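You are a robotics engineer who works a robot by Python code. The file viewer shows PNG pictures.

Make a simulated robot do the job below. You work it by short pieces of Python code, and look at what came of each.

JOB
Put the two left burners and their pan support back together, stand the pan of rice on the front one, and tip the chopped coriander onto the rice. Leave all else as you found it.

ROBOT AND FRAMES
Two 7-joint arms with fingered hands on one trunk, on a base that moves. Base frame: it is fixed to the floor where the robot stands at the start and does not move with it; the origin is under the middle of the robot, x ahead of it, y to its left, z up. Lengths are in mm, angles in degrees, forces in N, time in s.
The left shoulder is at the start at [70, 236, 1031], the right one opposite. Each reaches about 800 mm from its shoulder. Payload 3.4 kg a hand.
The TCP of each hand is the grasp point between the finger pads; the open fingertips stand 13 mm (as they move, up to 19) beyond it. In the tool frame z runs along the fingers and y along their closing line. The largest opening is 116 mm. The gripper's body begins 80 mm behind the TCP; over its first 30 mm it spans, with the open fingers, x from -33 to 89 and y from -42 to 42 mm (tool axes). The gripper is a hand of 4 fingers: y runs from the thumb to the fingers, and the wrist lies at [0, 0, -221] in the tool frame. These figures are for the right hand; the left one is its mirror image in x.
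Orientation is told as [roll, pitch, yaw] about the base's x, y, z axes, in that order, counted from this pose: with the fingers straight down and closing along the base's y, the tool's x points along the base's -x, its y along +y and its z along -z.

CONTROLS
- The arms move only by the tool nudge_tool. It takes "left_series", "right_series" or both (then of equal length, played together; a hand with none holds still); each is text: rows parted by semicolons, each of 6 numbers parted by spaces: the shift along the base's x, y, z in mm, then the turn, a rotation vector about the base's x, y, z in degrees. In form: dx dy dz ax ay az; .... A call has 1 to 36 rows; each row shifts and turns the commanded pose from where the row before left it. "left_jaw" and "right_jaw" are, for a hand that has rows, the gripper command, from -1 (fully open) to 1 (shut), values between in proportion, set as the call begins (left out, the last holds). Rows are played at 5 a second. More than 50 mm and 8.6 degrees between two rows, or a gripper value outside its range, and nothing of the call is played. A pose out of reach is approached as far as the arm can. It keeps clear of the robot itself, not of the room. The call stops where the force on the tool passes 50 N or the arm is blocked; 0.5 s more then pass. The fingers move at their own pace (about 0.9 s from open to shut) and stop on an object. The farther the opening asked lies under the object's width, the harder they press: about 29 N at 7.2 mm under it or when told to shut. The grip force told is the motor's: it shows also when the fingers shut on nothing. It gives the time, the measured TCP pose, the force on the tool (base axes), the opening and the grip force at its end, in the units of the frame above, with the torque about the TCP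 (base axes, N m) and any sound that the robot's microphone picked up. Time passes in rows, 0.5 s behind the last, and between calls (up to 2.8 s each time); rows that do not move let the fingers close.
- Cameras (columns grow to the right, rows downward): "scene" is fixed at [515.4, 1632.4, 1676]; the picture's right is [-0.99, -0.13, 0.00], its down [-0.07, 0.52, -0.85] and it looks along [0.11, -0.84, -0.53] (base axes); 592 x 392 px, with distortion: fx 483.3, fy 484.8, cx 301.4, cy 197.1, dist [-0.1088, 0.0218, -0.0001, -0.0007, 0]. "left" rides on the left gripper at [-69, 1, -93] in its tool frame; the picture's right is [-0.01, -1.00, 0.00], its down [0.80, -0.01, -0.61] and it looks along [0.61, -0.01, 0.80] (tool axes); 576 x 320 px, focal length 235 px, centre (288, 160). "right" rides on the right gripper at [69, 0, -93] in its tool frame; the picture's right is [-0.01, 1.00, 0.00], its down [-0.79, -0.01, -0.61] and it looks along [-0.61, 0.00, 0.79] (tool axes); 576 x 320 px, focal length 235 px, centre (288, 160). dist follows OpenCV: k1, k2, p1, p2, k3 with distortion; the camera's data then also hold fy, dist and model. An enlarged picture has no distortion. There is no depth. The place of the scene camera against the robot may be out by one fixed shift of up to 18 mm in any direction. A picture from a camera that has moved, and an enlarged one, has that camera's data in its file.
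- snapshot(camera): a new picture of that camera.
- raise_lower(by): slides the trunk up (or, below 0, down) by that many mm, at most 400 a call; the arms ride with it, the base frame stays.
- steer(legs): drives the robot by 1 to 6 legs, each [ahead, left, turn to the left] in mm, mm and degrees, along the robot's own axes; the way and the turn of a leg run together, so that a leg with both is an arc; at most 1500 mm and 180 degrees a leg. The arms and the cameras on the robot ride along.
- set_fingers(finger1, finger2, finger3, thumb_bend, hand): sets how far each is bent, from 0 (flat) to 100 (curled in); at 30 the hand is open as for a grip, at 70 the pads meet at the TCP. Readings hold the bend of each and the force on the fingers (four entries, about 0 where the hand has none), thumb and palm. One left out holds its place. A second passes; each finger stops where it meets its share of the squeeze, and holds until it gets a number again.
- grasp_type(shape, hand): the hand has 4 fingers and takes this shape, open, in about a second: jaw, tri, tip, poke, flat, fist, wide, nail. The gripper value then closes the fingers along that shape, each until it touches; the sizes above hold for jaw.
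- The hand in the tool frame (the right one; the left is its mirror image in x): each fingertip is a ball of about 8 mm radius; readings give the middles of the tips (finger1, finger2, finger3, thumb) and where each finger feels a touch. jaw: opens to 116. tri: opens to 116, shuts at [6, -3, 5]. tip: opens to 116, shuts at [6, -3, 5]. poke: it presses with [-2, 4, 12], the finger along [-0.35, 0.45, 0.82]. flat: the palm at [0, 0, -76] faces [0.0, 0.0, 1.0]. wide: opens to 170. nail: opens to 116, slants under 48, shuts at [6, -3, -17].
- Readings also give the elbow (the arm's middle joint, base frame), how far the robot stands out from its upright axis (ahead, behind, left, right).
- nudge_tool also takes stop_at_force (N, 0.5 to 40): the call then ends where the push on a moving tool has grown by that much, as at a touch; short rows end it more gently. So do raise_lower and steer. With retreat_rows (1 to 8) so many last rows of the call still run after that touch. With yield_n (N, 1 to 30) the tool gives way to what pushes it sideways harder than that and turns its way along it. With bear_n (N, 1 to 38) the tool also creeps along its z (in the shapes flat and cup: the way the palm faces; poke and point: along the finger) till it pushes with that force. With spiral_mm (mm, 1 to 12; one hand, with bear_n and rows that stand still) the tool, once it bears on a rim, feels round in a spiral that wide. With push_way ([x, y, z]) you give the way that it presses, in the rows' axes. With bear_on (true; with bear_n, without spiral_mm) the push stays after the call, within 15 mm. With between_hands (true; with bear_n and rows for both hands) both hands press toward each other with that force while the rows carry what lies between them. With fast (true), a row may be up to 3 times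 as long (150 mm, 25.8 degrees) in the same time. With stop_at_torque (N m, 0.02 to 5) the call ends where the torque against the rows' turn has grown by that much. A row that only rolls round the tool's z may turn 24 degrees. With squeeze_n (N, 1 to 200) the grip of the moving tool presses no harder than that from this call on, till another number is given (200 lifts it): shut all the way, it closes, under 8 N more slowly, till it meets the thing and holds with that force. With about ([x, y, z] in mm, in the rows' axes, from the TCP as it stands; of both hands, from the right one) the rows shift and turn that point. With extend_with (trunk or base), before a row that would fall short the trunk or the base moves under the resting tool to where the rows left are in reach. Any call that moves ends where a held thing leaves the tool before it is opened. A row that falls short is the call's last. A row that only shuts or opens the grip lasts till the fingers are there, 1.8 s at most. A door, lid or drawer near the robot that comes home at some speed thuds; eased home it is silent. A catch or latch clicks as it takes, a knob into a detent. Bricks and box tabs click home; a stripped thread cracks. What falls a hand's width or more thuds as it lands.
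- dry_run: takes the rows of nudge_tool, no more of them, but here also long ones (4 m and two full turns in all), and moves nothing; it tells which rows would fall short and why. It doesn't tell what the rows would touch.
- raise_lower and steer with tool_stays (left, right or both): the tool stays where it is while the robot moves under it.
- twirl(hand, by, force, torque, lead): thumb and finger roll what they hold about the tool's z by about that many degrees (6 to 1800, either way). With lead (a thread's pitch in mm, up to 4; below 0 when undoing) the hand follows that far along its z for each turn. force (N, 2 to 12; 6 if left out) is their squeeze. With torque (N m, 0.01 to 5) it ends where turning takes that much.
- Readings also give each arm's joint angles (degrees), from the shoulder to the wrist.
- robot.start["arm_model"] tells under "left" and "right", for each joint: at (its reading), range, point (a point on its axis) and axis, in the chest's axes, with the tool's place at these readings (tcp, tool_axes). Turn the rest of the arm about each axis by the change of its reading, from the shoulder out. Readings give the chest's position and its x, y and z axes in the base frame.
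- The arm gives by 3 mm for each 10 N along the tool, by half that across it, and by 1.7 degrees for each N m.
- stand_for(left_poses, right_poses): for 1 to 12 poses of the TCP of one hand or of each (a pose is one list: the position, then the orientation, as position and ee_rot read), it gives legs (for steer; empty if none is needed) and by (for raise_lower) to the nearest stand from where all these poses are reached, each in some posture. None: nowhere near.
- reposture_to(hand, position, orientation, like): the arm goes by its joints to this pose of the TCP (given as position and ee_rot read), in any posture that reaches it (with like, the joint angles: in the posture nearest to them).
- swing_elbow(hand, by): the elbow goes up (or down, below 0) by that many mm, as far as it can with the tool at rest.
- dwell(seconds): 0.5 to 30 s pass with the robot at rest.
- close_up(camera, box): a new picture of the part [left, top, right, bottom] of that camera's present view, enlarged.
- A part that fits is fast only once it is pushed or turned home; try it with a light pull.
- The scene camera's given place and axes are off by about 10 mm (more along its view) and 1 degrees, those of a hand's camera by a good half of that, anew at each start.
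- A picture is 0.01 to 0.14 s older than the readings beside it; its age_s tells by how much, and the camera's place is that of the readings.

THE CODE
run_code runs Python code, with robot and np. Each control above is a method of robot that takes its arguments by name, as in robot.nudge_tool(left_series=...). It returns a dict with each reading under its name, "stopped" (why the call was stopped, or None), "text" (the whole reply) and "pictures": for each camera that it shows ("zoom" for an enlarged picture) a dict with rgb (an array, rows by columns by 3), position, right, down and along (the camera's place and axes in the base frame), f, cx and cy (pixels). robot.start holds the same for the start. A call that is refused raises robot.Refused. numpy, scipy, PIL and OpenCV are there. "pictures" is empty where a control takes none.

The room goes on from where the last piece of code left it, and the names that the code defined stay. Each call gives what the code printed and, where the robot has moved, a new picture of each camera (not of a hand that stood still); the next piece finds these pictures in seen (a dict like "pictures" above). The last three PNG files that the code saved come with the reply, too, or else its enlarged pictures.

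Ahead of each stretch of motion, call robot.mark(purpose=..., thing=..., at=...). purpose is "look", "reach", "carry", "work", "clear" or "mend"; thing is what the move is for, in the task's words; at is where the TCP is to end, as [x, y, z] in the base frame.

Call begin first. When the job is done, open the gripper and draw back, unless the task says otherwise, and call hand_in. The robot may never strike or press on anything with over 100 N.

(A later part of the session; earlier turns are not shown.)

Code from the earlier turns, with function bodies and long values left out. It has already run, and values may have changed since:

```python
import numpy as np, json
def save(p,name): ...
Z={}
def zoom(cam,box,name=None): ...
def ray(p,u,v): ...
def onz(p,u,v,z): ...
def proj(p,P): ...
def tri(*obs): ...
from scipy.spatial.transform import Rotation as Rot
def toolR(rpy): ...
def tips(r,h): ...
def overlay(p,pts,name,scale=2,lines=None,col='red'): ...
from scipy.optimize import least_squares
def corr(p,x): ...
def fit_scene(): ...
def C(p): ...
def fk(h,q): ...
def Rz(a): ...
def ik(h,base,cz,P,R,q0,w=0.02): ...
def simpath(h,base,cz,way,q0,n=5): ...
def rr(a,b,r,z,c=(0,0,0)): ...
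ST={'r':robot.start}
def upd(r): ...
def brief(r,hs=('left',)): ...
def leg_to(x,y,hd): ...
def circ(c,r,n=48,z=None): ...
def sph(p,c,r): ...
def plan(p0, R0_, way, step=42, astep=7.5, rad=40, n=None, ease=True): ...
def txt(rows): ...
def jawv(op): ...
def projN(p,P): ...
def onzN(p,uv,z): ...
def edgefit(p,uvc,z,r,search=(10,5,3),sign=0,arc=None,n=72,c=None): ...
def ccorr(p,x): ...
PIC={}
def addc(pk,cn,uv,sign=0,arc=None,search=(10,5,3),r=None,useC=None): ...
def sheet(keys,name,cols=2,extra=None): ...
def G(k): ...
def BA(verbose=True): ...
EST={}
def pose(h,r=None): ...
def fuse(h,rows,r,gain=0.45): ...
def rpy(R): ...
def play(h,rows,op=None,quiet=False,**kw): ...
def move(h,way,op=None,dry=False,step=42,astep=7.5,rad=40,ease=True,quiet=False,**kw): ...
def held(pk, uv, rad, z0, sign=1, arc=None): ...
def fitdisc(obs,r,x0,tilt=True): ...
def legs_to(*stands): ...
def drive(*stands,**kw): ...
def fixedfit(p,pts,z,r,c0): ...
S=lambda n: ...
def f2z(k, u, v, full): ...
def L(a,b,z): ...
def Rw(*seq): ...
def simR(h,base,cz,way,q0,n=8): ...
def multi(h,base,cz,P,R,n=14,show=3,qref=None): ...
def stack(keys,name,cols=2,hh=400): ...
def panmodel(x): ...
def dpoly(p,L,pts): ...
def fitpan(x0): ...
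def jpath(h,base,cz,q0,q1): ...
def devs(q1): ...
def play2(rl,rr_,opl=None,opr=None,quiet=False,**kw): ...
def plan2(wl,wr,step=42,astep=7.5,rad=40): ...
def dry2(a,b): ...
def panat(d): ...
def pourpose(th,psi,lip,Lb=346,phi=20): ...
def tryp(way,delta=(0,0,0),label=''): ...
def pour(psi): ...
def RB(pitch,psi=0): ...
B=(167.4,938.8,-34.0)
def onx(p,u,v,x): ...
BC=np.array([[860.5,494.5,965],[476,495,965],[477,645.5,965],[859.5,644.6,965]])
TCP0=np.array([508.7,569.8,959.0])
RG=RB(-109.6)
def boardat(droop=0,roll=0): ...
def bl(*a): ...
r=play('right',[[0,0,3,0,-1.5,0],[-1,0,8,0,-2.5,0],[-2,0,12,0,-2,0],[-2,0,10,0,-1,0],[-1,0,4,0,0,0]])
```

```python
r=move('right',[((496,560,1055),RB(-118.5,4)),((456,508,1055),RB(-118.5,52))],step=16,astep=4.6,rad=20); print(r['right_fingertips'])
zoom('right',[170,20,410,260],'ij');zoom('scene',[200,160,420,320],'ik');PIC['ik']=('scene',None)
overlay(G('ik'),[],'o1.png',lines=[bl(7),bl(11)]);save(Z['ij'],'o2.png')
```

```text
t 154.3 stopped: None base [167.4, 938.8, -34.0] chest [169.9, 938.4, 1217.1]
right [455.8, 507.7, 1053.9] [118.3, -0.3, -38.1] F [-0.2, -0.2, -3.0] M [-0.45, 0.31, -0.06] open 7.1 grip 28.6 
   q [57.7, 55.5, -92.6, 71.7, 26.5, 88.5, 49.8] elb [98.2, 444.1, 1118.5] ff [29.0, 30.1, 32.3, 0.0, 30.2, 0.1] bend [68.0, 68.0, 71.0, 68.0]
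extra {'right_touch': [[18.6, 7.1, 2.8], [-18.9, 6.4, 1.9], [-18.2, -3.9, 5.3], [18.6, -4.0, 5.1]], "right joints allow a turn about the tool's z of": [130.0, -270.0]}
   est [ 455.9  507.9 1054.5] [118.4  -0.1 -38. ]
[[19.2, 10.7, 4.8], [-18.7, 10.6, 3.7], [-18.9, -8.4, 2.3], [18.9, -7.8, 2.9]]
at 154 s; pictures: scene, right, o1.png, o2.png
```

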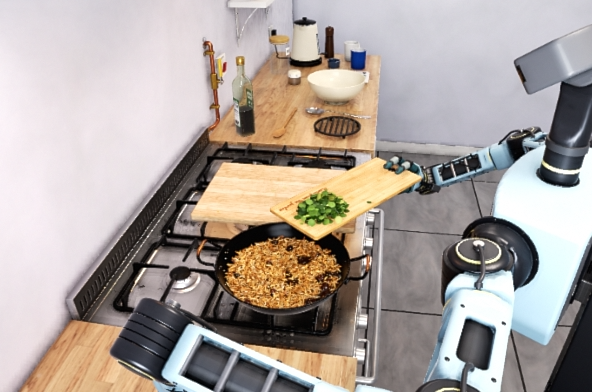

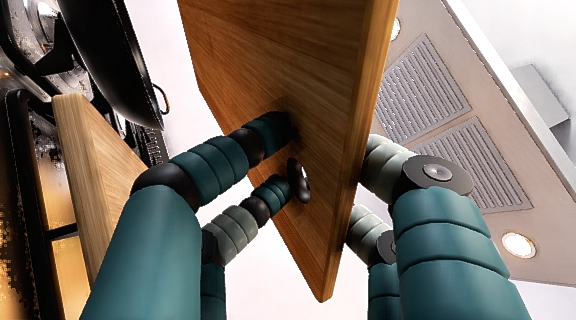

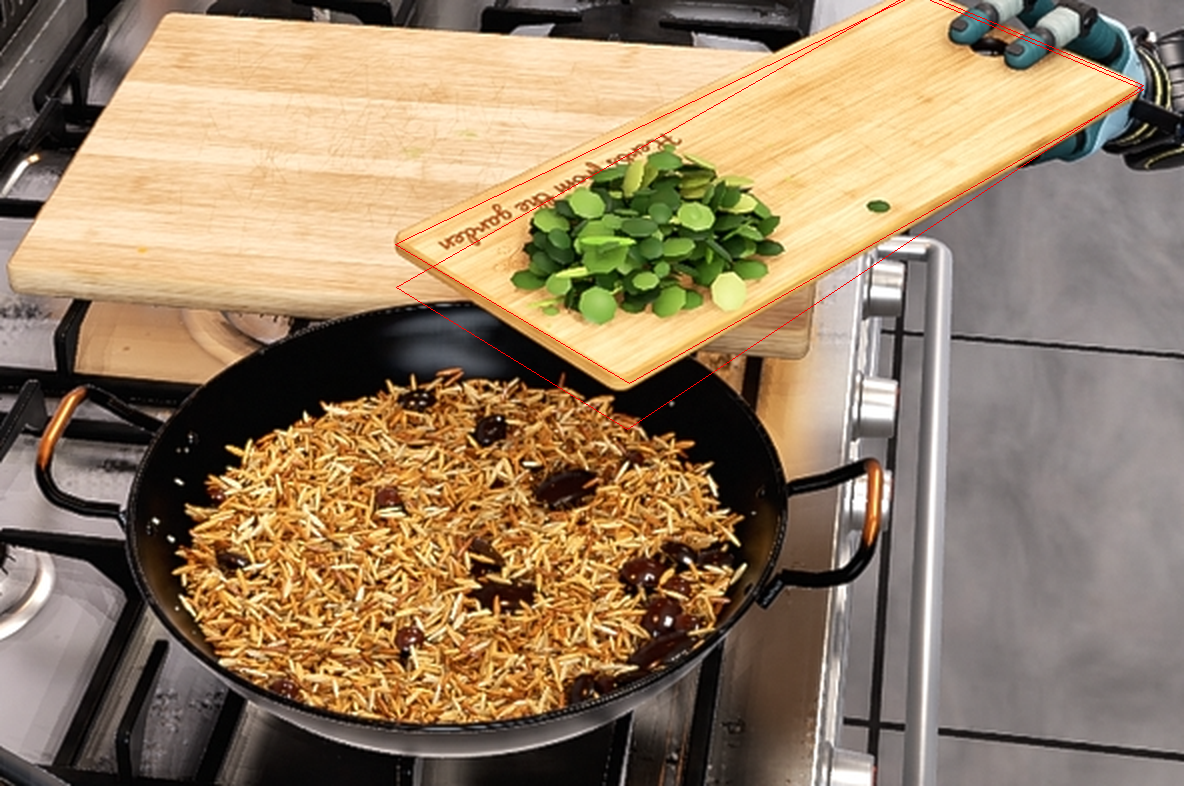

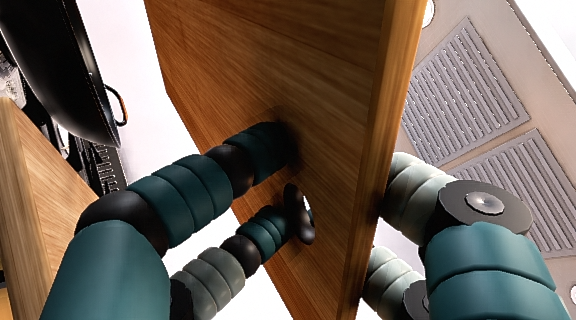

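```python
robot.mark(purpose='work',thing='chopped coriander onto the rice',at=[523,594,1240])
PHI=26.3; lip=np.array([676,790,990.])
def pp(th,lz=None,l=None):
    L_=np.array(lip if l is None else l,float)
    if lz is not None: L_[2]=lz
    return pourpose(th,52,L_,351,PHI)
def rows_through(h,poses):
    p,R=pose(h); out=[]
    for P,R1 in poses: out.append(np.r_[P-p,Rot.from_matrix(R1@R.T).as_rotvec(degrees=True)]); p,R=P,R1
    return np.array(out)
seq=[(0,1058),(4,1045),(9,1028),(14,1010),(18.5,997),(22,991)]+[(t,990) for t in (24.5,27,29,31,33,35,37,39,41,43,45,46)]
rows=rows_through('right',[pp(t,z) for t,z in seq]); print(rows[:7])
d=robot.dry_run(right_series=txt(np.vstack([rows,rows_through('right',[pp(46),pp(53),pp(60),pp(66)])[1:]]))); print(d['text'])
if 'every row' in d['text']:
    r=play('right',rows)
    zoom('scene',[200,160,420,320],'il');PIC['il']=('scene',None)
    overlay(G('il'),[],'o1.png',lines=[bl(6.7)])
```

```text
[[ 4.   5.5  3.5 -1.6  1.4  0. ]
 [ 0.5  0.7 11.5 -3.2  2.5  0. ]
 [ 2.1  2.7 13.4 -3.9  3.1  0. ]
 [ 3.8  4.8 12.  -3.9  3.1 -0. ]
 [ 4.7  6.1 13.5 -3.5  2.8  0. ]
 [ 4.6  5.8 14.1 -2.8  2.2 -0. ]
 [ 3.7  4.8 13.1 -2.   1.5 -0. ]]
every row is in reach
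right fingertips at the last pose, as now bent (base frame): [[580.0, 698.0, 1317.0], [609.0, 674.0, 1318.0], [601.0, 664.0, 1304.0], [571.0, 688.0, 1304.0]]
t 158.4 stopped: None base [167.4, 938.8, -34.0] chest [169.9, 938.7, 1217.3]
right [525.3, 596.9, 1242.6] [70.9, 0.1, -38.0] F [-0.4, 0.8, -4.1] M [-0.3, 0.28, -0.05] open 6.5 grip 29.2 
   q [110.7, 59.9, -98.6, 99.3, -19.1, 53.3, 115.7] elb [92.1, 437.9, 1271.4] ff [28.5, 30.0, 32.2, 0.0, 28.9, 0.0] bend [68.0, 68.0, 70.0, 68.0]
extra {'right_touch': [[18.0, 6.3, 2.7], [-18.5, 7.1, 1.5], [-20.2, -4.9, 5.3], [19.0, -4.0, 5.0]], "right joints allow a turn about the tool's z of": [80.0, -310.0]}
   est [ 525.6  597.4 1242.5] [ 70.6   0.  -38. ]
at 159 s; pictures: scene, right, o1.png
```

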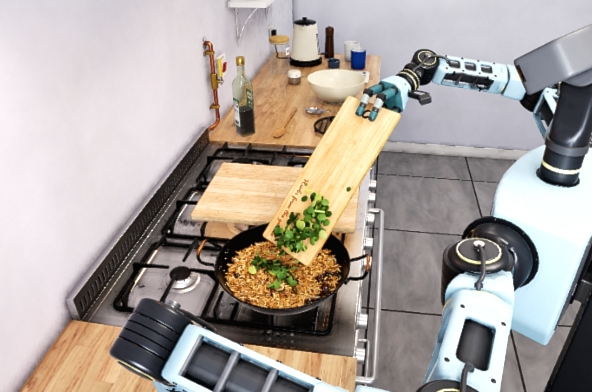

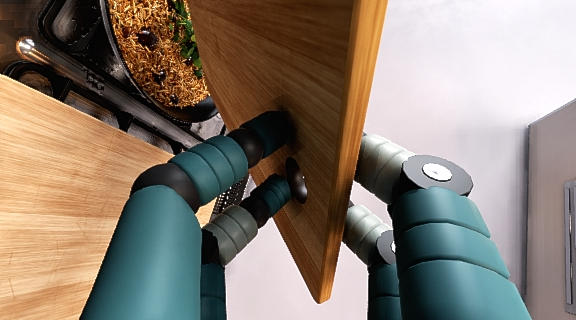

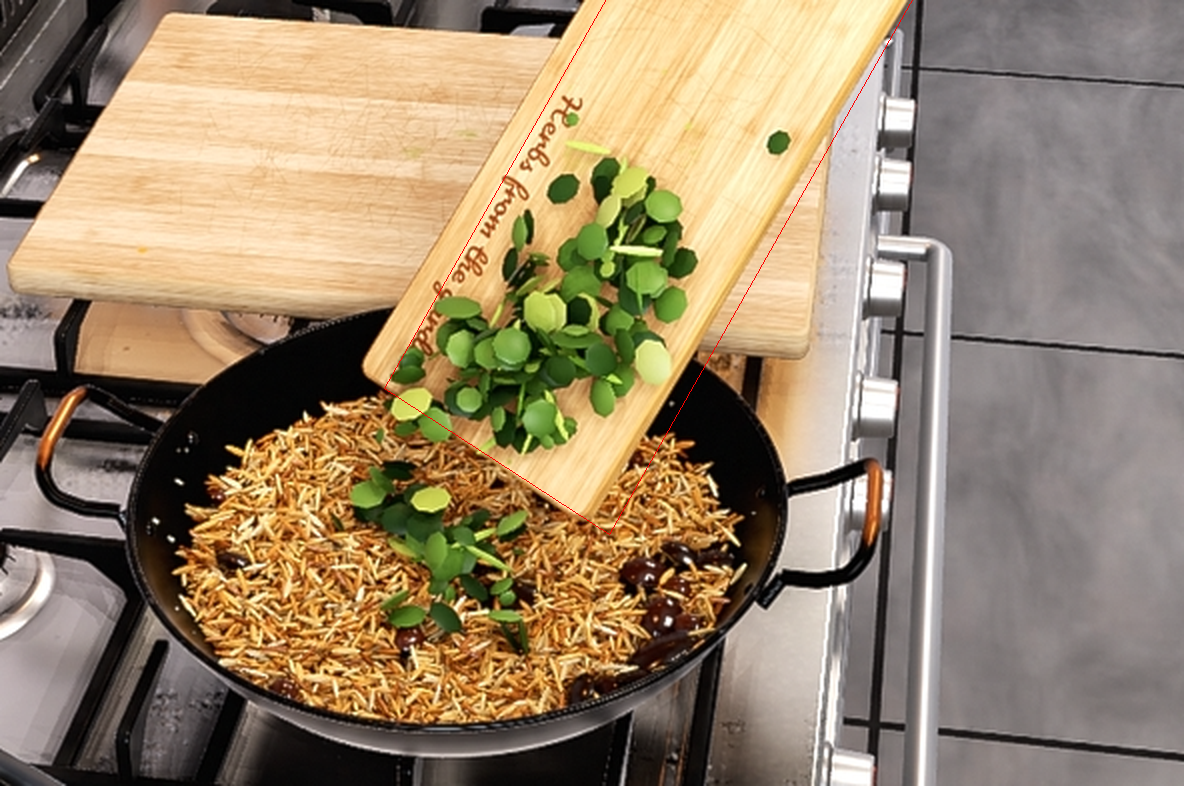

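```python
rows=rows_through('right',[pp(t,990,[675,790,0]) for t in (47.5,49.5,51.5,53.5,55.5,57.5,59.5,61.5,63,64,64,64)])
r=play('right',rows)
zoom('scene',[200,130,420,320],'im');PIC['im']=('scene',None)
overlay(G('im'),[],'o1.png')
```

```text
t 162.6 stopped: None base [167.4, 938.8, -34.0] chest [170.3, 940.3, 1216.2]
right [581.7, 670.5, 1306.5] [52.6, 0.1, -38.1] F [0.3, 0.3, -2.9] M [-0.26, 0.21, -0.01] open 6.6 grip 28.8 
   q [126.6, 34.5, -101.3, 82.5, -28.1, 62.2, 137.7] elb [180.4, 484.2, 1359.8] ff [27.7, 29.0, 30.7, 0.1, 27.9, 0.0] bend [70.0, 70.0, 70.0, 68.0]
extra {'left_mean force': [-0.03, -0.02, 0.29], 'right_mean force': [0.02, -0.15, -3.5], 'right_touch': [[17.9, 5.5, 2.2], [-19.1, 4.9, 1.7], [-19.2, -4.5, 4.8], [19.1, -5.1, 5.0]], "right joints allow a turn about the tool's z of": [60.0, -330.0]}
   est [ 580.9  669.5 1305.9] [ 52.4   0.  -38. ]
at 163 s; pictures: scene, right, o1.png
```

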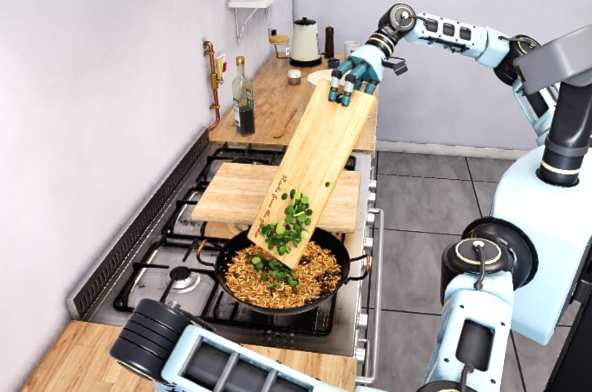

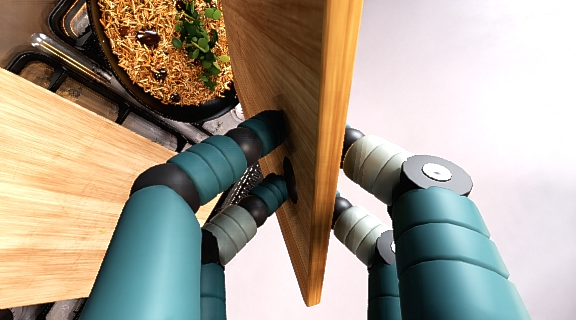

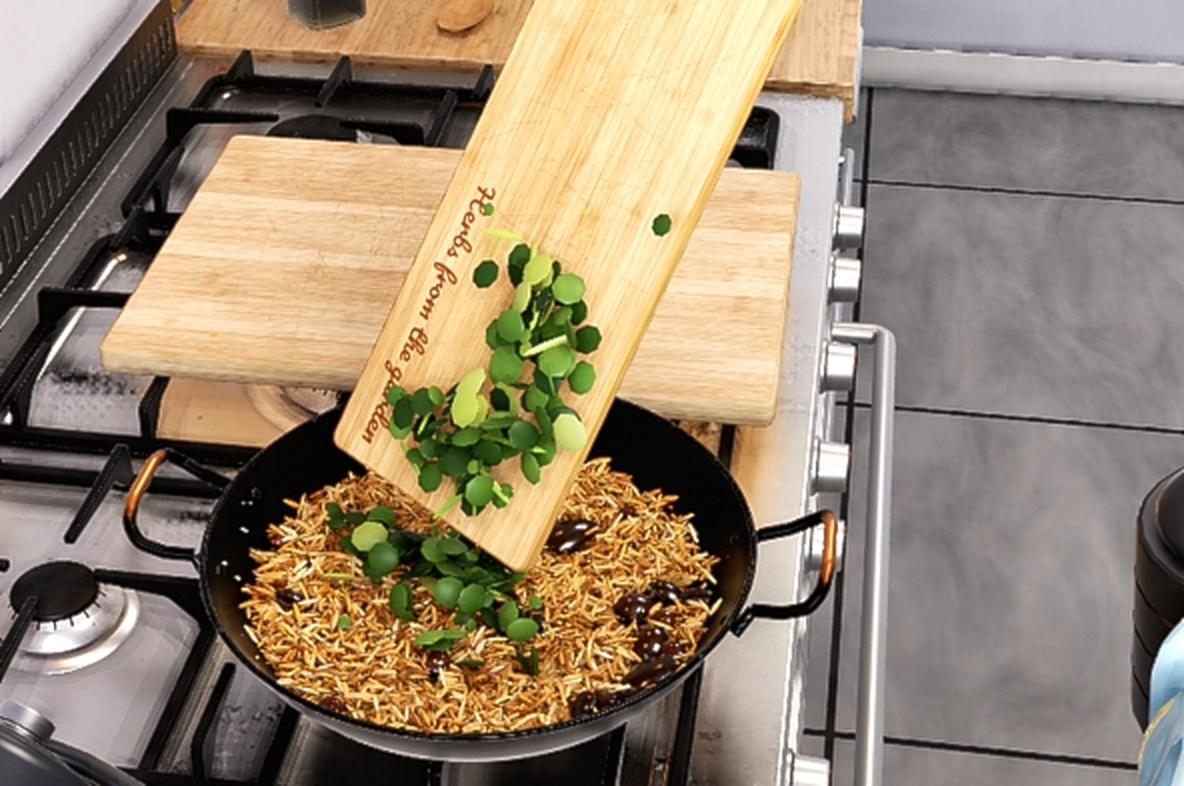

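```python
def fitboard(obs,x0=(0,0,0)):
    p,R=pose('right'); Rr_=R@RG.T
    def mk(x): return (BC-TCP0+[x[3],0,0])@(Rr_@Rot.from_euler('zyx',[x[2],x[0],x[1]],degrees=True).as_matrix()).T+p
    def res(x):
        b=mk(x); out=[]
        for k,(i,j),pts in obs:
            q=projN(G(k),b[[i,j]]); n=np.array([q[1,1]-q[0,1],q[0,0]-q[1,0]]); n/=np.linalg.norm(n); out+=list((np.array(pts,float)-q[0])@n)
        return np.r_[out,x[1]/1.0,x[3]/1.5]
    s=least_squares(res,np.r_[x0,0]); b=mk(s.x); ax=b[[0,3]].mean(0)-b[[1,2]].mean(0); lat=b[3]-b[0]
    print('droop,roll,yaw,slip',s.x,'res',np.abs(s.fun).max(),'lip',b[[0,3]].mean(0),'tilt',np.degrees(np.arcsin(-ax[2]/np.linalg.norm(ax))),'lip corners',b[0],b[3]); return s.x,b
xb,b=fitboard([('im',(0,1),[(172,205),(215,110),(262,3)]),('im',(2,3),[(272,268),(325,150),(388,10)]),('im',(0,3),[(185,232),(245,274)])])
overlay(G('im'),[],'o1.png',lines=[np.vstack([b,b[:1]]),circ([692,812,989],146.4)])
```

```text
droop,roll,yaw,slip [-3.9 -0.8 -0.9 -1.8] res 6.00360353732297 lip [ 717.   834.8 1029.6] tilt 53.212250325456715 lip corners [ 776.4  788.9 1030.7] [ 657.6  880.7 1028.5]
at 163 s; pictures: o1.png
```

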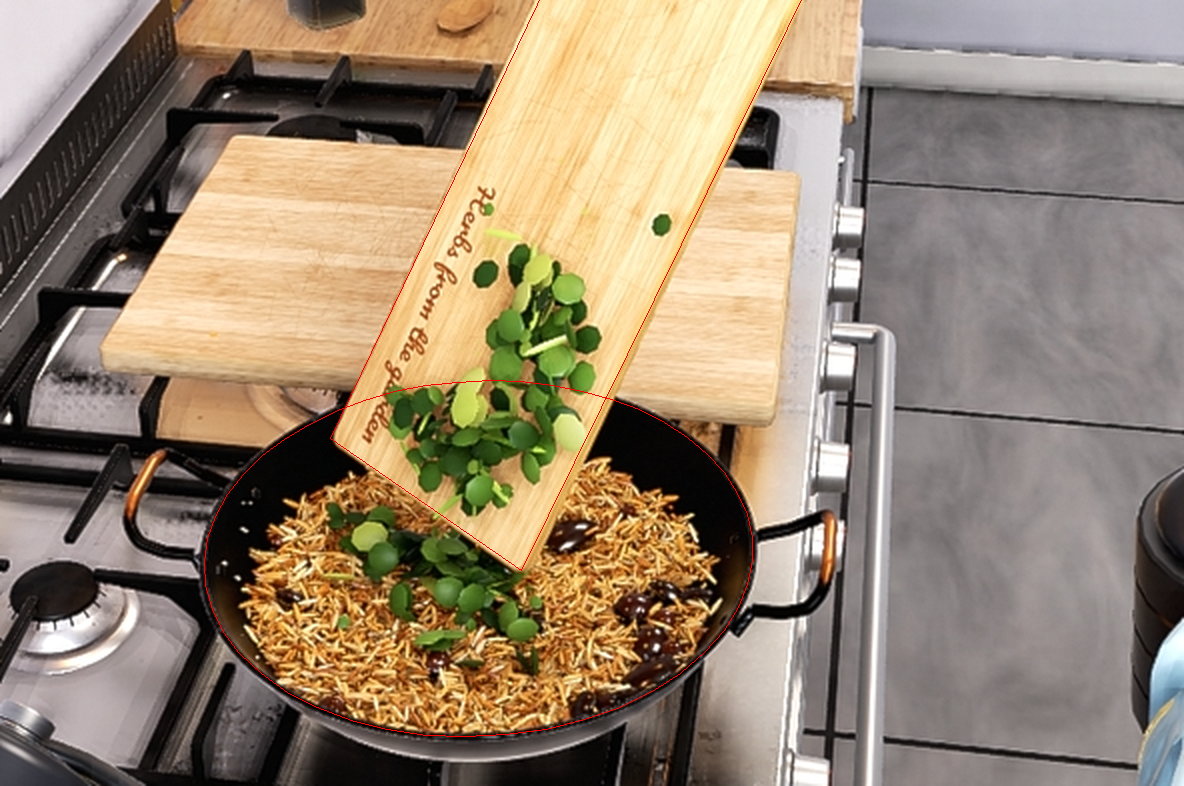

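```python
def pq(th,L_): return pourpose(th,52,np.array(L_,float),350,26.3*np.cos(np.radians(th)))
L0_=np.array([717,834.8,1027]); L1_=np.array([682,798,996]); print(pq(53.2,L0_)[0],rpy(pq(53.2,L0_)[1]),pose('right')[0],rpy(pose('right')[1]))
off=pose('right')[0]-pq(53.2,L0_)[0]
seq=[(53.5,.15),(54,.4),(55,.7),(56.5,.9),(58,1),(60,1),(62,1),(64,1),(66,1),(68,1),(69.5,1),(70,1),(70,1),(70,1)]
rows=rows_through('right',[(pq(t,L0_+(L1_-L0_)*s)[0]+off*(1-s),pq(t,L0_)[1]) for t,s in seq])
d=robot.dry_run(right_series=txt(rows)); print(d['text'])
if 'every row' in d['text']:
    r=play('right',rows)
    zoom('scene',[200,130,420,320],'in');PIC['in']=('scene',None)
    overlay(G('in'),[],'o1.png',lines=[bl(26.3*np.cos(np.radians(70))-19.6)])
```

```text
[ 587.9  669.6 1307.3] [ 52.6  -0.  -38. ] [ 580.9  669.5 1305.9] [ 52.4   0.  -38. ]
every row is in reach
right fingertips at the last pose, as now bent (base frame): [[599.0, 723.0, 1326.0], [629.0, 700.0, 1328.0], [619.0, 688.0, 1318.0], [589.0, 711.0, 1318.0]]
t 166.1 stopped: None base [167.4, 938.8, -34.0] chest [170.8, 940.8, 1216.2]
right [608.9, 704.6, 1325.5] [29.0, -0.1, -38.1] F [-0.6, -0.6, -3.8] M [-0.14, 0.13, 0.03] open 6.1 grip 28.6 
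   q [133.0, 6.7, -104.5, 51.0, -32.7, 87.1, 142.4] elb [259.2, 584.3, 1401.6] ff [26.8, 27.0, 28.2, 0.0, 27.0, 0.0] bend [71.0, 71.0, 69.0, 68.0]
extra {'left_mean force': [-0.18, 0.0, 0.24], 'right_mean force': [0.16, -0.17, -2.98], 'right_touch': [[19.0, 3.3, 1.6], [-18.7, 4.2, 1.1], [-19.1, -5.0, 4.2], [19.7, -6.4, 4.7]], "right joints allow a turn about the tool's z of": [40.0, -320.0]}
   est [ 608.6  704.1 1325.2] [ 29.  -0. -38.]
at 166 s; pictures: scene, right, o1.png
```

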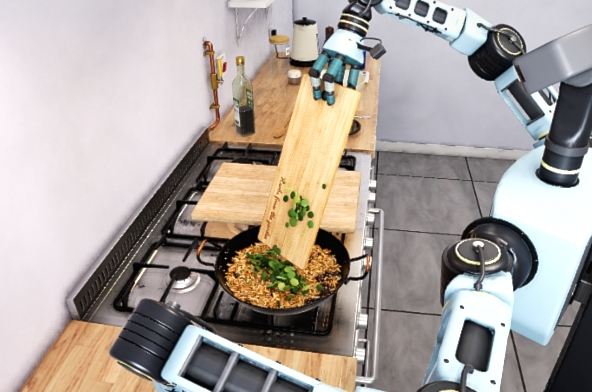

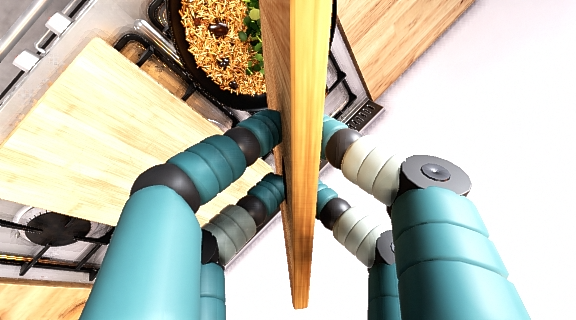

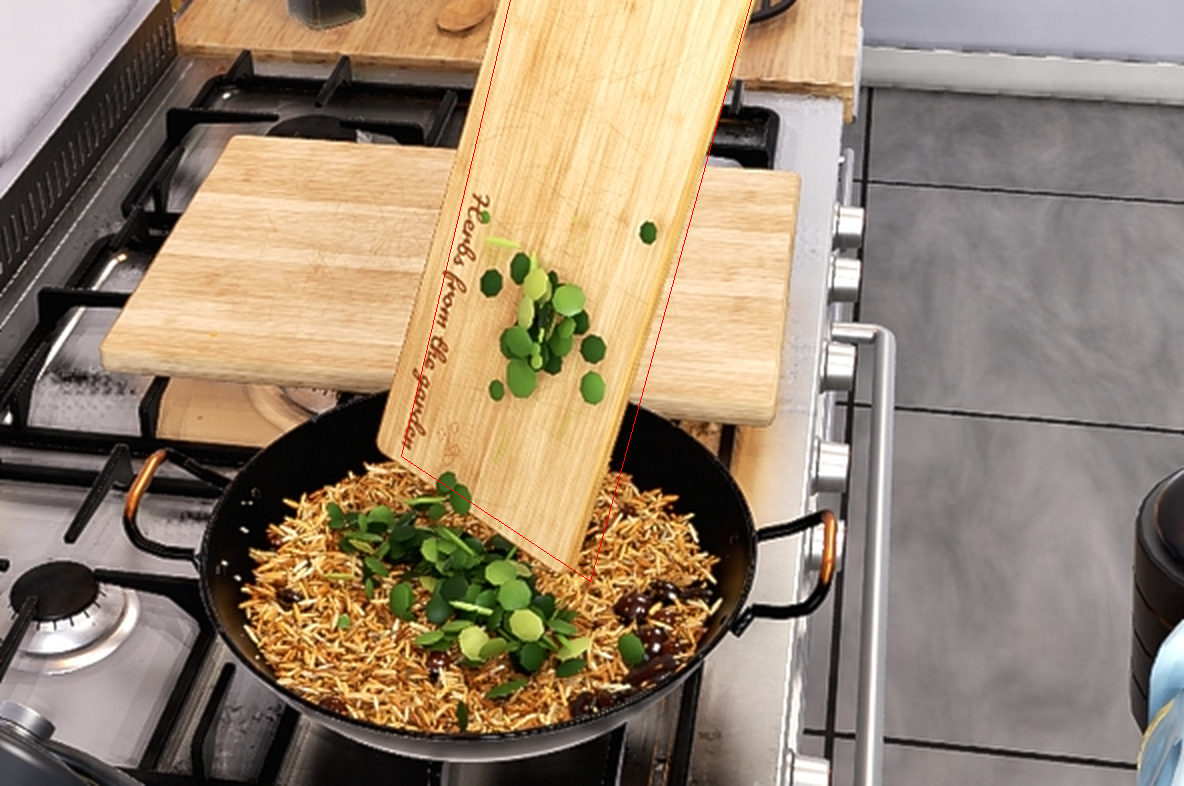

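```python
def pq(th,L_,psi=52): return pourpose(th,psi,np.array(L_,float),350,26.3*np.cos(np.radians(th)))
print(ST['r']['trunk travel left (down, up)'])
xb,b=fitboard([('in',(0,1),[(192,205),(220,100),(248,3)]),('in',(2,3),[(290,265),(328,140),(366,10)]),('in',(0,3),[(200,233),(270,277)])],(-10,0,0))
for cz in (1380,1420):
  for lp,psi in [((650,795,998),30),((640,797,998),20),((660,790,998),45)]:
    print(cz,lp,psi); simR('right',B,cz,[pq(70,L1_),pq(80,(np.array(lp)+L1_)/2,(52+psi)/2),pq(90,lp,psi)],ST['r']['right_joint angles'],n=3)
```

```text
[-726.0, 214.0]
droop,roll,yaw,slip [-12.7  -0.8  -1.6  -2.1] res 4.527371755569541 lip [ 700.4  806.1 1004.1] tilt 67.82684867266003 lip corners [ 759.7  760.2 1005.8] [ 641.1  852.1 1002.3]
1380 (650, 795, 998) 30
   [ 608.3  703.7 1324.9] q [ 125.1   16.9 -113.4   80.8  -38.5   60.9  144.5] err 0.0 max 0.0 elbow [ 250.8  530.1 1526.4] wrist [ 542.3  619.3 1518.2]
   [ 620.1  756.6 1341.7] q [ 133.8   -4.3 -119.6   65.7  -31.9   71.6  159.4] err 0.0 max 0.0 elbow [ 288.6  624.9 1558. ] wrist [ 578.2  720.2 1555.6]
   [ 650.  795. 1348.] q [118.4 -23.  -98.9  32.6 -58.7  97.6 172. ] err 18.4 max 18.4 elbow [ 344.6  692.6 1491.4] wrist [ 650.  795. 1569.]
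1380 (640, 797, 998) 20
   [ 608.3  703.7 1324.9] q [ 125.1   16.9 -113.4   80.8  -38.5   60.9  144.5] err 0.0 max 0.0 elbow [ 250.8  530.1 1526.4] wrist [ 542.3  619.3 1518.2]
   [ 611.8  761.8 1341.7] q [ 138.9   -5.1 -123.8   70.   -26.7   68.   163.6] err 0.0 max 0.0 elbow [ 277.2  635.7 1573.7] wrist [ 566.9  729.1 1555.6]
   [ 640.  797. 1348.] q [ 133.5  -23.  -130.2   42.1  -19.8   86.8  172. ] err 26.4 max 26.4 elbow [ 320.9  701.5 1534.6] wrist [ 640.  797. 1569.]
1380 (660, 790, 998) 45
   [ 608.3  703.7 1324.9] q [ 125.1   16.9 -113.4   80.8  -38.5   60.9  144.5] err 0.0 max 0.0 elbow [ 250.8  530.1 1526.4] wrist [ 542.3  619.3 1518.2]
   [ 630.7  748.5 1341.7] q [ 127.    -4.2 -113.4   59.   -38.7   77.3  152.1] err 0.0 max 0.0 elbow [ 303.8  615.6 1534.8] wrist [ 593.9  706.9 1555.6]
   [ 660.  790. 1348.] q [114.7 -23.  -90.2  31.5 -69.7  99.2 158. ] err 23.0 max 23.0 elbow [ 348.8  690.1 1481. ] wrist [ 660.  790. 1569.]
1420 (650, 795, 998) 30
   [ 608.3  703.7 1324.9] q [ 122.    17.5 -115.2   84.2  -41.2   55.9  144.8] err 0.0 max 0.0 elbow [ 254.9  523.2 1553. ] wrist [ 542.3  619.3 1518.2]
   [ 620.1  756.6 1341.7] q [ 132.1   -4.  -122.2   70.8  -32.7   65.3  160.1] err 0.0 max 0.0 elbow [ 292.4  619.8 1591.3] wrist [ 578.2  720.2 1555.6]
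   [ 650.  795. 1348.] q [ 116.4  -23.  -105.1   35.5  -54.9   93.2  172. ] err 13.2 max 13.2 elbow [ 348.8  689.1 1521. ] wrist [ 650.  795. 1569.]
1420 (640, 797, 998) 20
   [ 608.3  703.7 1324.9] q [ 122.    17.5 -115.2   84.2  -41.2   55.9  144.8] err 0.0 max 0.0 elbow [ 254.9  523.2 1553. ] wrist [ 542.3  619.3 1518.2]
   [ 611.8  761.8 1341.7] q [ 137.4   -5.4 -126.5   74.8  -27.    61.5  163.9] err 0.0 max 0.0 elbow [ 282.1  633.2 1608. ] wrist [ 566.9  729.1 1555.6]
   [ 640.  797. 1348.] q [ 131.9  -23.  -132.5   47.   -18.9   81.2  172. ] err 25.0 max 25.0 elbow [ 324.7  698.1 1568.8] wrist [ 640.  797. 1569.]
1420 (660, 790, 998) 45
   [ 608.3  703.7 1324.9] q [ 122.    17.5 -115.2   84.2  -41.2   55.9  144.8] err 0.0 max 0.0 elbow [ 254.9  523.2 1553. ] wrist [ 542.3  619.3 1518.2]
   [ 630.7  748.5 1341.7] q [ 124.9   -3.  -115.6   64.5  -40.2   71.3  153.2] err 0.0 max 0.0 elbow [ 306.1  606.7 1566.2] wrist [ 593.9  706.9 1555.6]
   [ 660.  790. 1348.] q [109.8 -23.  -90.3  33.6 -73.2  97.2 159.1] err 16.4 max 16.4 elbow [ 355.3  685.8 1502.2] wrist [ 660.  790. 1569.]
at 166 s; pictures: none, as the robot has not moved
```

```python
for lp,psi,th in [((670,780,1000),52,86),((665,772,1000),52,88)]:
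    print(lp); simR('right',B,1420,[pq(70,L1_),pq(78,(np.array(lp)+L1_)/2,psi),pq(th,lp,psi)],ST['r']['right_joint angles'],n=3)
r=upd(robot.raise_lower(by=200,tool_stays='right')); EST.clear(); brief(r,('left','right'))
zoom('scene',[200,130,420,320],'io');PIC['io']=('scene',None);overlay(G('io'),[],'o1.png')
```

```text
(670, 780, 1000)
   [ 608.3  703.7 1324.9] q [ 122.    17.5 -115.2   84.2  -41.2   55.9  144.8] err 0.0 max 0.0 elbow [ 254.9  523.2 1553. ] wrist [ 542.3  619.3 1518.2]
   [ 631.2  731.7 1340.4] q [ 122.5    1.5 -113.6   66.3  -42.1   70.3  148.3] err 0.0 max 0.0 elbow [ 300.5  585.  1558.3] wrist [ 590.4  679.4 1551.2]
   [ 655.   760.8 1349.1] q [ 113.7  -19.6 -102.7   33.4  -57.2   92.8  146.9] err 0.1 max 0.1 elbow [ 349.7  671.5 1514.9] wrist [ 641.1  743.1 1569. ]
(665, 772, 1000)
   [ 608.3  703.7 1324.9] q [ 122.    17.5 -115.2   84.2  -41.2   55.9  144.8] err 0.0 max 0.0 elbow [ 254.9  523.2 1553. ] wrist [ 542.3  619.3 1518.2]
   [ 628.7  727.7 1340.4] q [ 122.7    2.4 -113.7   67.3  -42.2   70.1  148.2] err 0.0 max 0.0 elbow [ 297.8  581.6 1559.3] wrist [ 587.9  675.4 1551.2]
   [ 657.5  762.4 1349.8] q [109.6 -23.  -91.6  27.8 -71.5  98.4 146.6] err 4.0 max 4.0 elbow [ 355.7  685.5 1500.8] wrist [ 650.6  753.5 1570.5]
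t 169.7 stopped: None base [167.4, 938.8, -34.0] chest [170.6, 939.2, 1419.4]
left [729.6, 1219.6, 1288.3] [0.2, 25.1, 90.2] F [0.3, -1.3, -0.2] M [0.0, 0.04, -0.04] open 18.9 grip 0.0 
   q [83.5, 115.1, -74.2, 94.4, -62.1, 92.7, 16.9] elb [425.4, 1358.9, 1439.0] ff [0.1, 0.0, 0.0, 0.0, 0.0, 0.0] bend [63.0, 63.0, 63.0, 64.0]
right [608.1, 704.4, 1324.5] [29.0, -0.1, -38.1] F [-0.3, -0.3, -3.5] M [-0.15, 0.12, 0.01] open 6.5 grip 29.1 
   q [122.0, 18.4, -114.2, 85.1, -42.5, 56.2, 145.4] elb [251.5, 523.1, 1551.1] ff [27.3, 26.4, 27.3, 0.0, 27.6, 0.0] bend [70.0, 70.0, 69.0, 68.0]
extra {'right_touch': [[19.6, 3.2, 2.3], [-19.6, 4.3, 2.0], [-19.1, -4.7, 4.9], [18.5, -5.0, 4.8]]}
at 170 s; pictures: scene, left, o1.png
```

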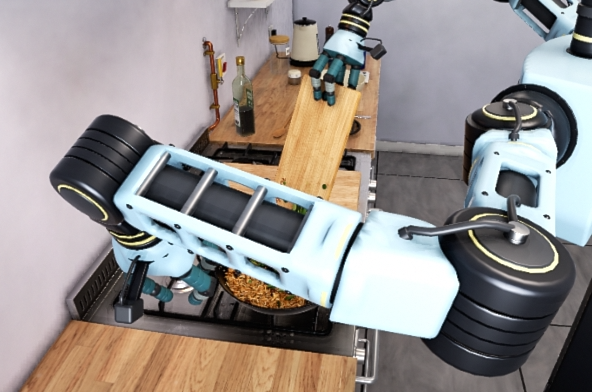

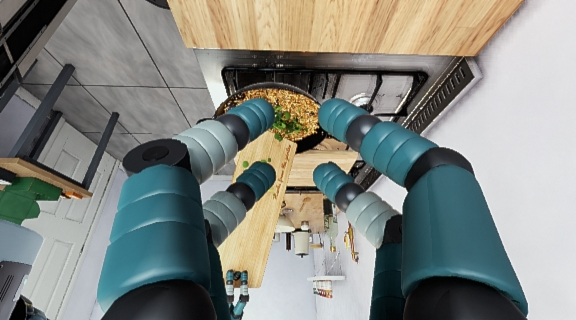

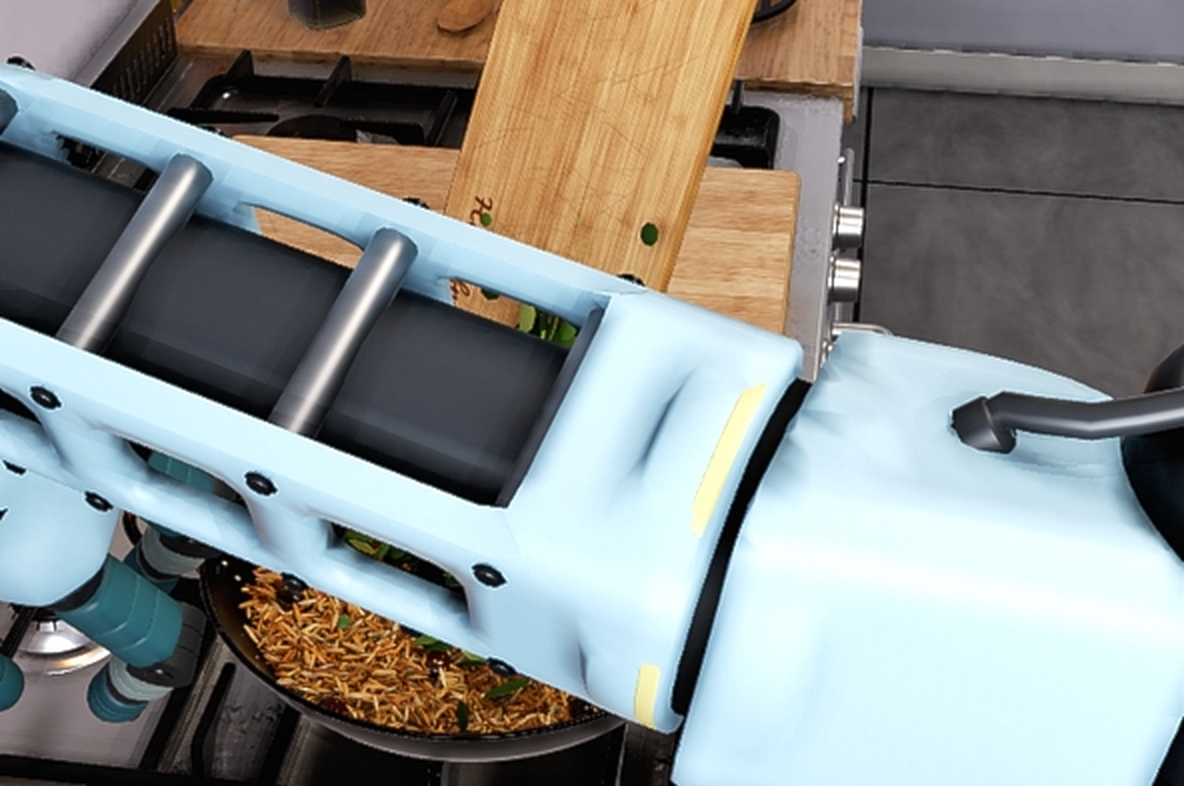

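```python
La=np.array([700,806,1002.]); Lb_=np.array([670,781,1002.]); off=pose('right')[0]-pq(70,La)[0]; print(off)
seq=[(70.5,.1),(71.5,.3),(73,.5),(75,.7),(77,.85),(79,.95),(81,1),(83,1),(85,1),(86,1),(86,1),(86,1)]
b=rows_through('right',[(pq(t,La+(Lb_-La)*s)[0]+off*(1-s),pq(t,La)[1]) for t,s in seq])
a=plan(*pose('left'),[((730,1225,1040),Rw(('z',90),('x',-38)))],n=len(b))
d=dry2(a,b)
if 'every row' in d['text']:
    r=play2(a,b,opl=110)
    zoom('scene',[200,130,420,320],'ip');PIC['ip']=('scene',None);overlay(G('ip'),[],'o1.png')
```

```text
[-18.2  -7.3  -6.4]
12 every row is in reach
left fingertips at the last pose, as now bent (base frame): [[712.0, 1238.0, 1024.0], [711.0, 1208.0, 1047.0], [747.0, 1208.0, 1048.0], [748.0, 1238.0, 1024.0]]
right fingertips at the last pose, as now bent (base frame): [[645.0, 780.0, 1350.0], [675.0, 756.0, 1351.0], [664.0, 742.0, 1346.0], [634.0, 766.0, 1347.0]]
t 173.9 stopped: None base [167.4, 938.8, -34.0] chest [171.6, 939.5, 1419.9]
left [729.6, 1226.0, 1038.9] [-0.4, 37.8, 89.7] F [-0.1, 0.2, 0.9] M [0.0, 0.0, -0.01] open 108.4 grip 0.1 
   q [85.9, 100.9, -127.9, 73.5, -29.1, 58.8, -26.7] elb [486.1, 1337.3, 1407.1] ff [0.1, 0.0, 0.0, 0.1, 0.0, 0.0] bend [32.0, 32.0, 32.0, 33.0]
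right [656.0, 760.8, 1352.6] [5.9, 0.1, -37.7] F [-0.5, -0.4, -2.8] M [0.04, 0.03, 0.04] open 6.6 grip 28.9 
   q [115.8, -19.0, -105.6, 34.7, -53.3, 92.1, 146.2] elb [344.9, 672.6, 1520.7] ff [27.3, 25.8, 26.4, 0.0, 27.0, 0.1] bend [70.0, 70.0, 70.0, 68.0]
extra {'right_touch': [[19.4, 3.5, 2.6], [-18.9, 4.7, 1.7], [-18.4, -4.4, 4.6], [18.5, -5.3, 4.6]], "left joints allow a turn about the tool's z of": [150.0, -200.0], "right joints allow a turn about the tool's z of": [20.0, -320.0]}
   est [ 729.8 1225.5 1039.5] [ 655.4  761.3 1351.8]
at 174 s; pictures: scene, right, left, o1.png
```

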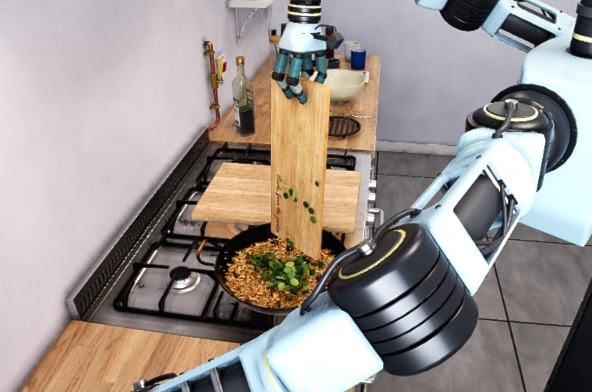

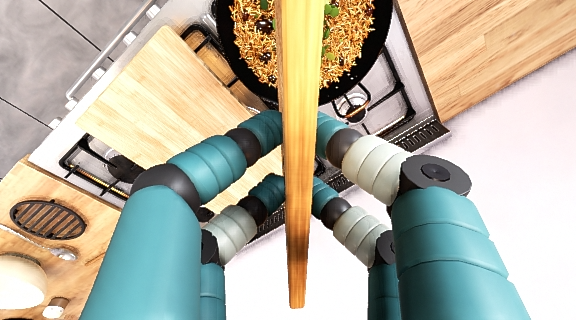

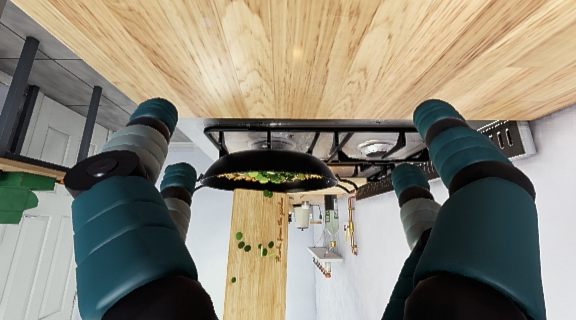

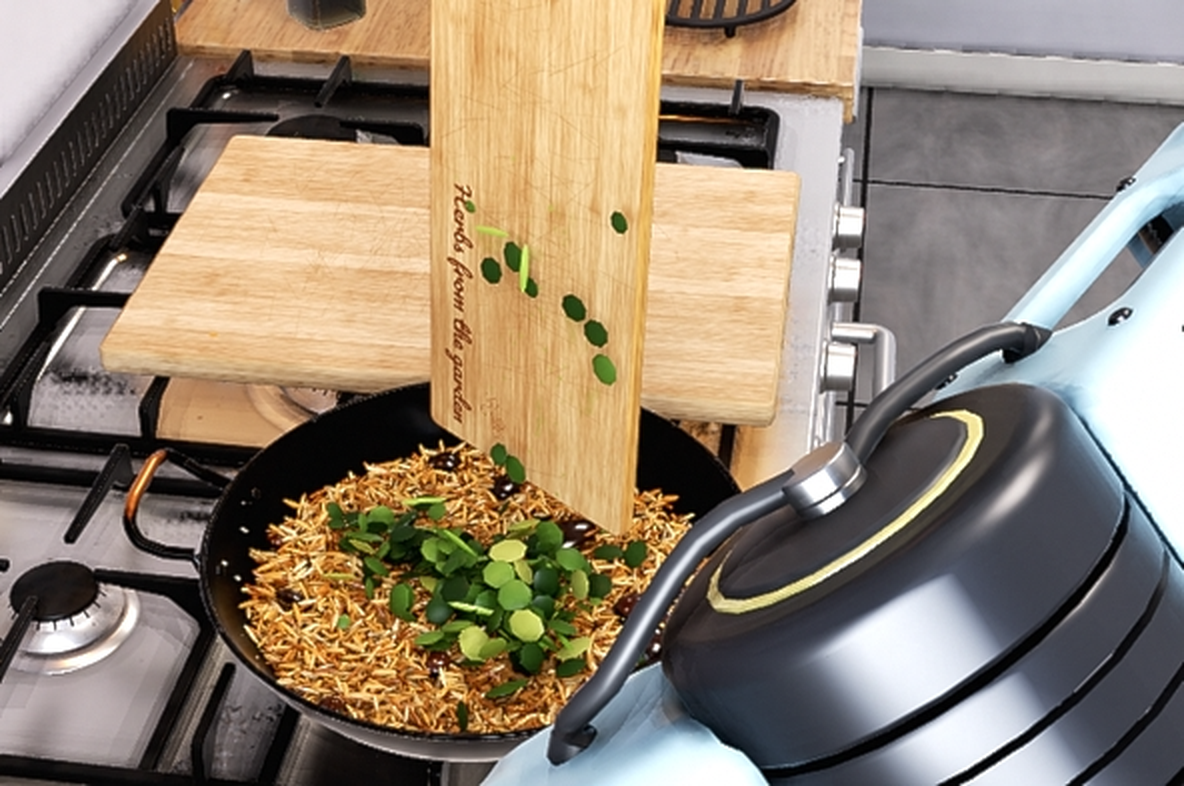

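```python
P_,R_=pq(82,[674,786,1070]); p,R=pose('right')
pre=plan(p,R,[(P_,R_)],step=30,astep=3)
u_=np.array([np.cos(np.radians(52))*np.cos(np.radians(82)),np.sin(np.radians(52))*np.cos(np.radians(82)),-np.sin(np.radians(82))])
dn=np.r_[65*u_,0,0,0]; rows=np.vstack([pre,[dn,-dn,dn,-dn,dn,[0]*6,[0]*6]])
d=robot.dry_run(right_series=txt(rows)); print(len(pre),d['text'])
if 'every row' in d['text']:
    r=play('right',rows,fast=True)
    zoom('scene',[200,130,420,320],'iq');PIC['iq']=('scene',None);overlay(G('iq'),[],'o1.png')
```

```text
4 every row is in reach
right fingertips at the last pose, as now bent (base frame): [[640.0, 773.0, 1351.0], [670.0, 750.0, 1353.0], [660.0, 737.0, 1347.0], [630.0, 760.0, 1347.0]]
t 177.2 stopped: None base [167.4, 938.8, -34.0] chest [171.7, 939.3, 1419.9]
right [650.2, 752.4, 1353.7] [11.4, -0.1, -37.7] F [-0.4, 0.2, -3.0] M [-0.06, 0.05, 0.05] open 6.6 grip 29.2 
   q [116.7, -8.5, -103.0, 50.0, -53.5, 84.6, 150.3] elb [328.3, 626.6, 1531.1] ff [26.2, 25.1, 25.8, 0.0, 25.9, 0.0] bend [70.0, 70.0, 70.0, 68.0]
extra {'left_mean force': [-0.11, 0.15, -0.17], 'right_mean force': [0.45, 0.08, -3.76], 'right_touch': [[20.1, 4.5, 3.1], [-18.5, 4.9, 2.3], [-19.1, -3.4, 3.7], [19.5, -3.7, 3.4]], "right joints allow a turn about the tool's z of": [20.0, -320.0]}
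   est [ 649.9  753.7 1352.9] [ 11.5  -0.  -37.9]
at 177 s; pictures: scene, right, o1.png
```

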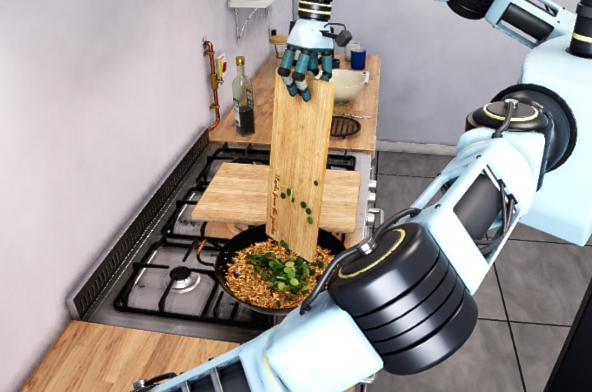

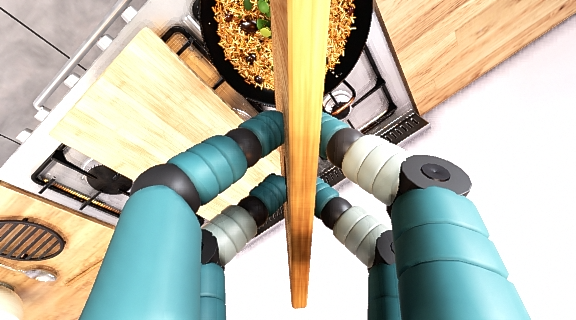

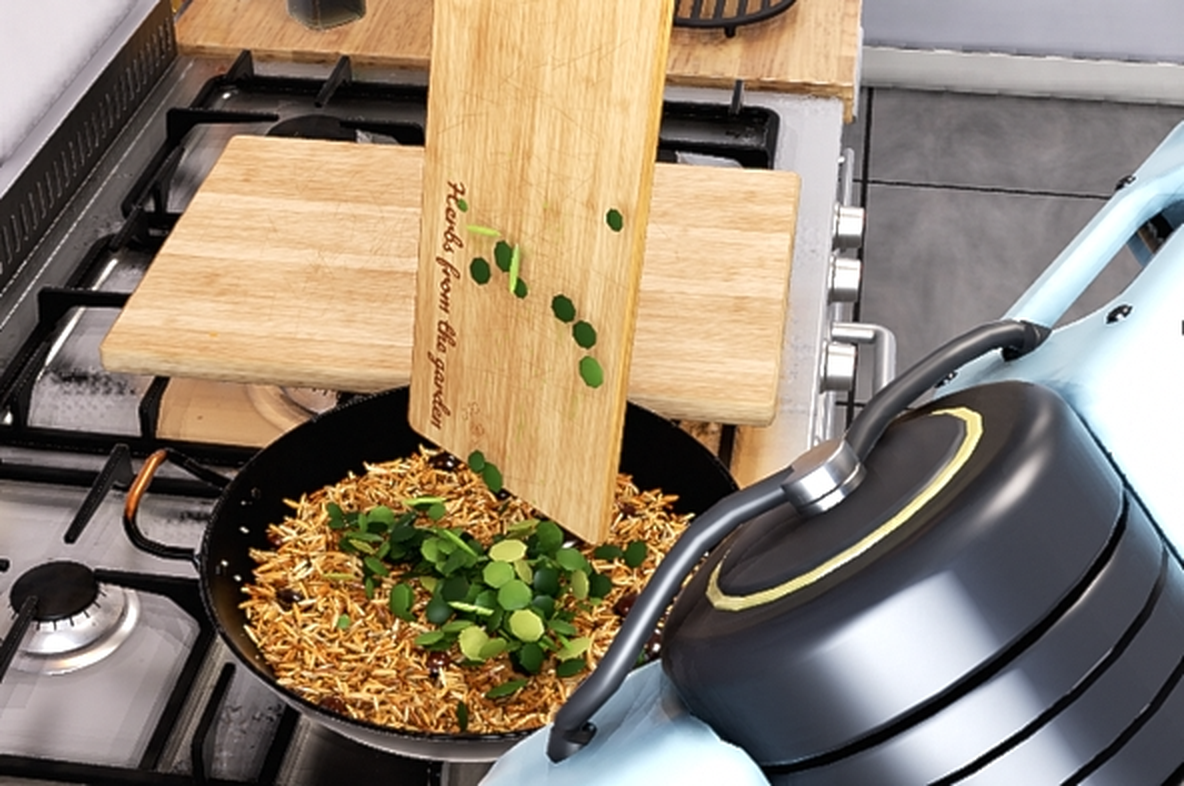

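```python
zoom('left',[190,150,330,320],'ir');PIC['ir']=('left','L28');save(Z['ir'],'o2.png')
xb,b=fitboard([('iq',(0,1),[(205,205),(211,100),(217,5)]),('iq',(2,3),[(303,262),(318,130),(331,10)]),('iq',(0,3),[(215,222),(285,265)])],(-17,0,0))
def frame(b):
    o=b[[0,3]].mean(0); up=b[[1,2]].mean(0)-o; up/=np.linalg.norm(up); s=b[3]-b[0]; s-=up*(s@up); s/=np.linalg.norm(s); n=np.cross(s,up); n*=np.sign(n[1]); return o,s,up,n
o_,s_,up_,n_=frame(b); print(o_,np.round(s_,2),np.round(up_,2),np.round(n_,2))
LV={'A':(461,205),'B':(483,230),'C':(480,270),'D':(503,255),'E':(514,268),'F':(517,288),'G':(563,308),'H':(584,334),'I':(591,372),'J':(614,219),'K':(476,461),'L':(491,478)}
pts3=[]
for k,(u,v) in LV.items():
    o,d=ray(G('iq'),u/2,v/2); X=o+d*((o_-o)@n_)/(d@n_); pts3.append(X); print(k,round((X-o_)@s_),round((X-o_)@up_),end='; ')
overlay(G('ir'),pts3,'o1.png',lines=[np.vstack([b,b[:1]])]);overlay(G('iq'),[],'o2.png',lines=[np.vstack([b,b[:1]])])
```

```text
droop,roll,yaw,slip [-15.   -1.   -0.9  -0.5] res 1.0970077924166786 lip [ 682.7  789.3 1005.4] tilt 83.02463431774713 lip corners [ 742.7  744.3 1005.9] [ 622.7  834.4 1004.9]
[ 682.7  789.3 1005.4] [-0.8  0.6 -0. ] [-0.1 -0.1  1. ] [0.6 0.8 0.1]
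A -46 152; B -29 145; C -29 122; D -13 137; E -5 133; F -1 123; G 32 126; H 47 118; I 55 100; J 59 187; K -21 7; L -8 2;
at 177 s; pictures: o1.png, o2.png
```

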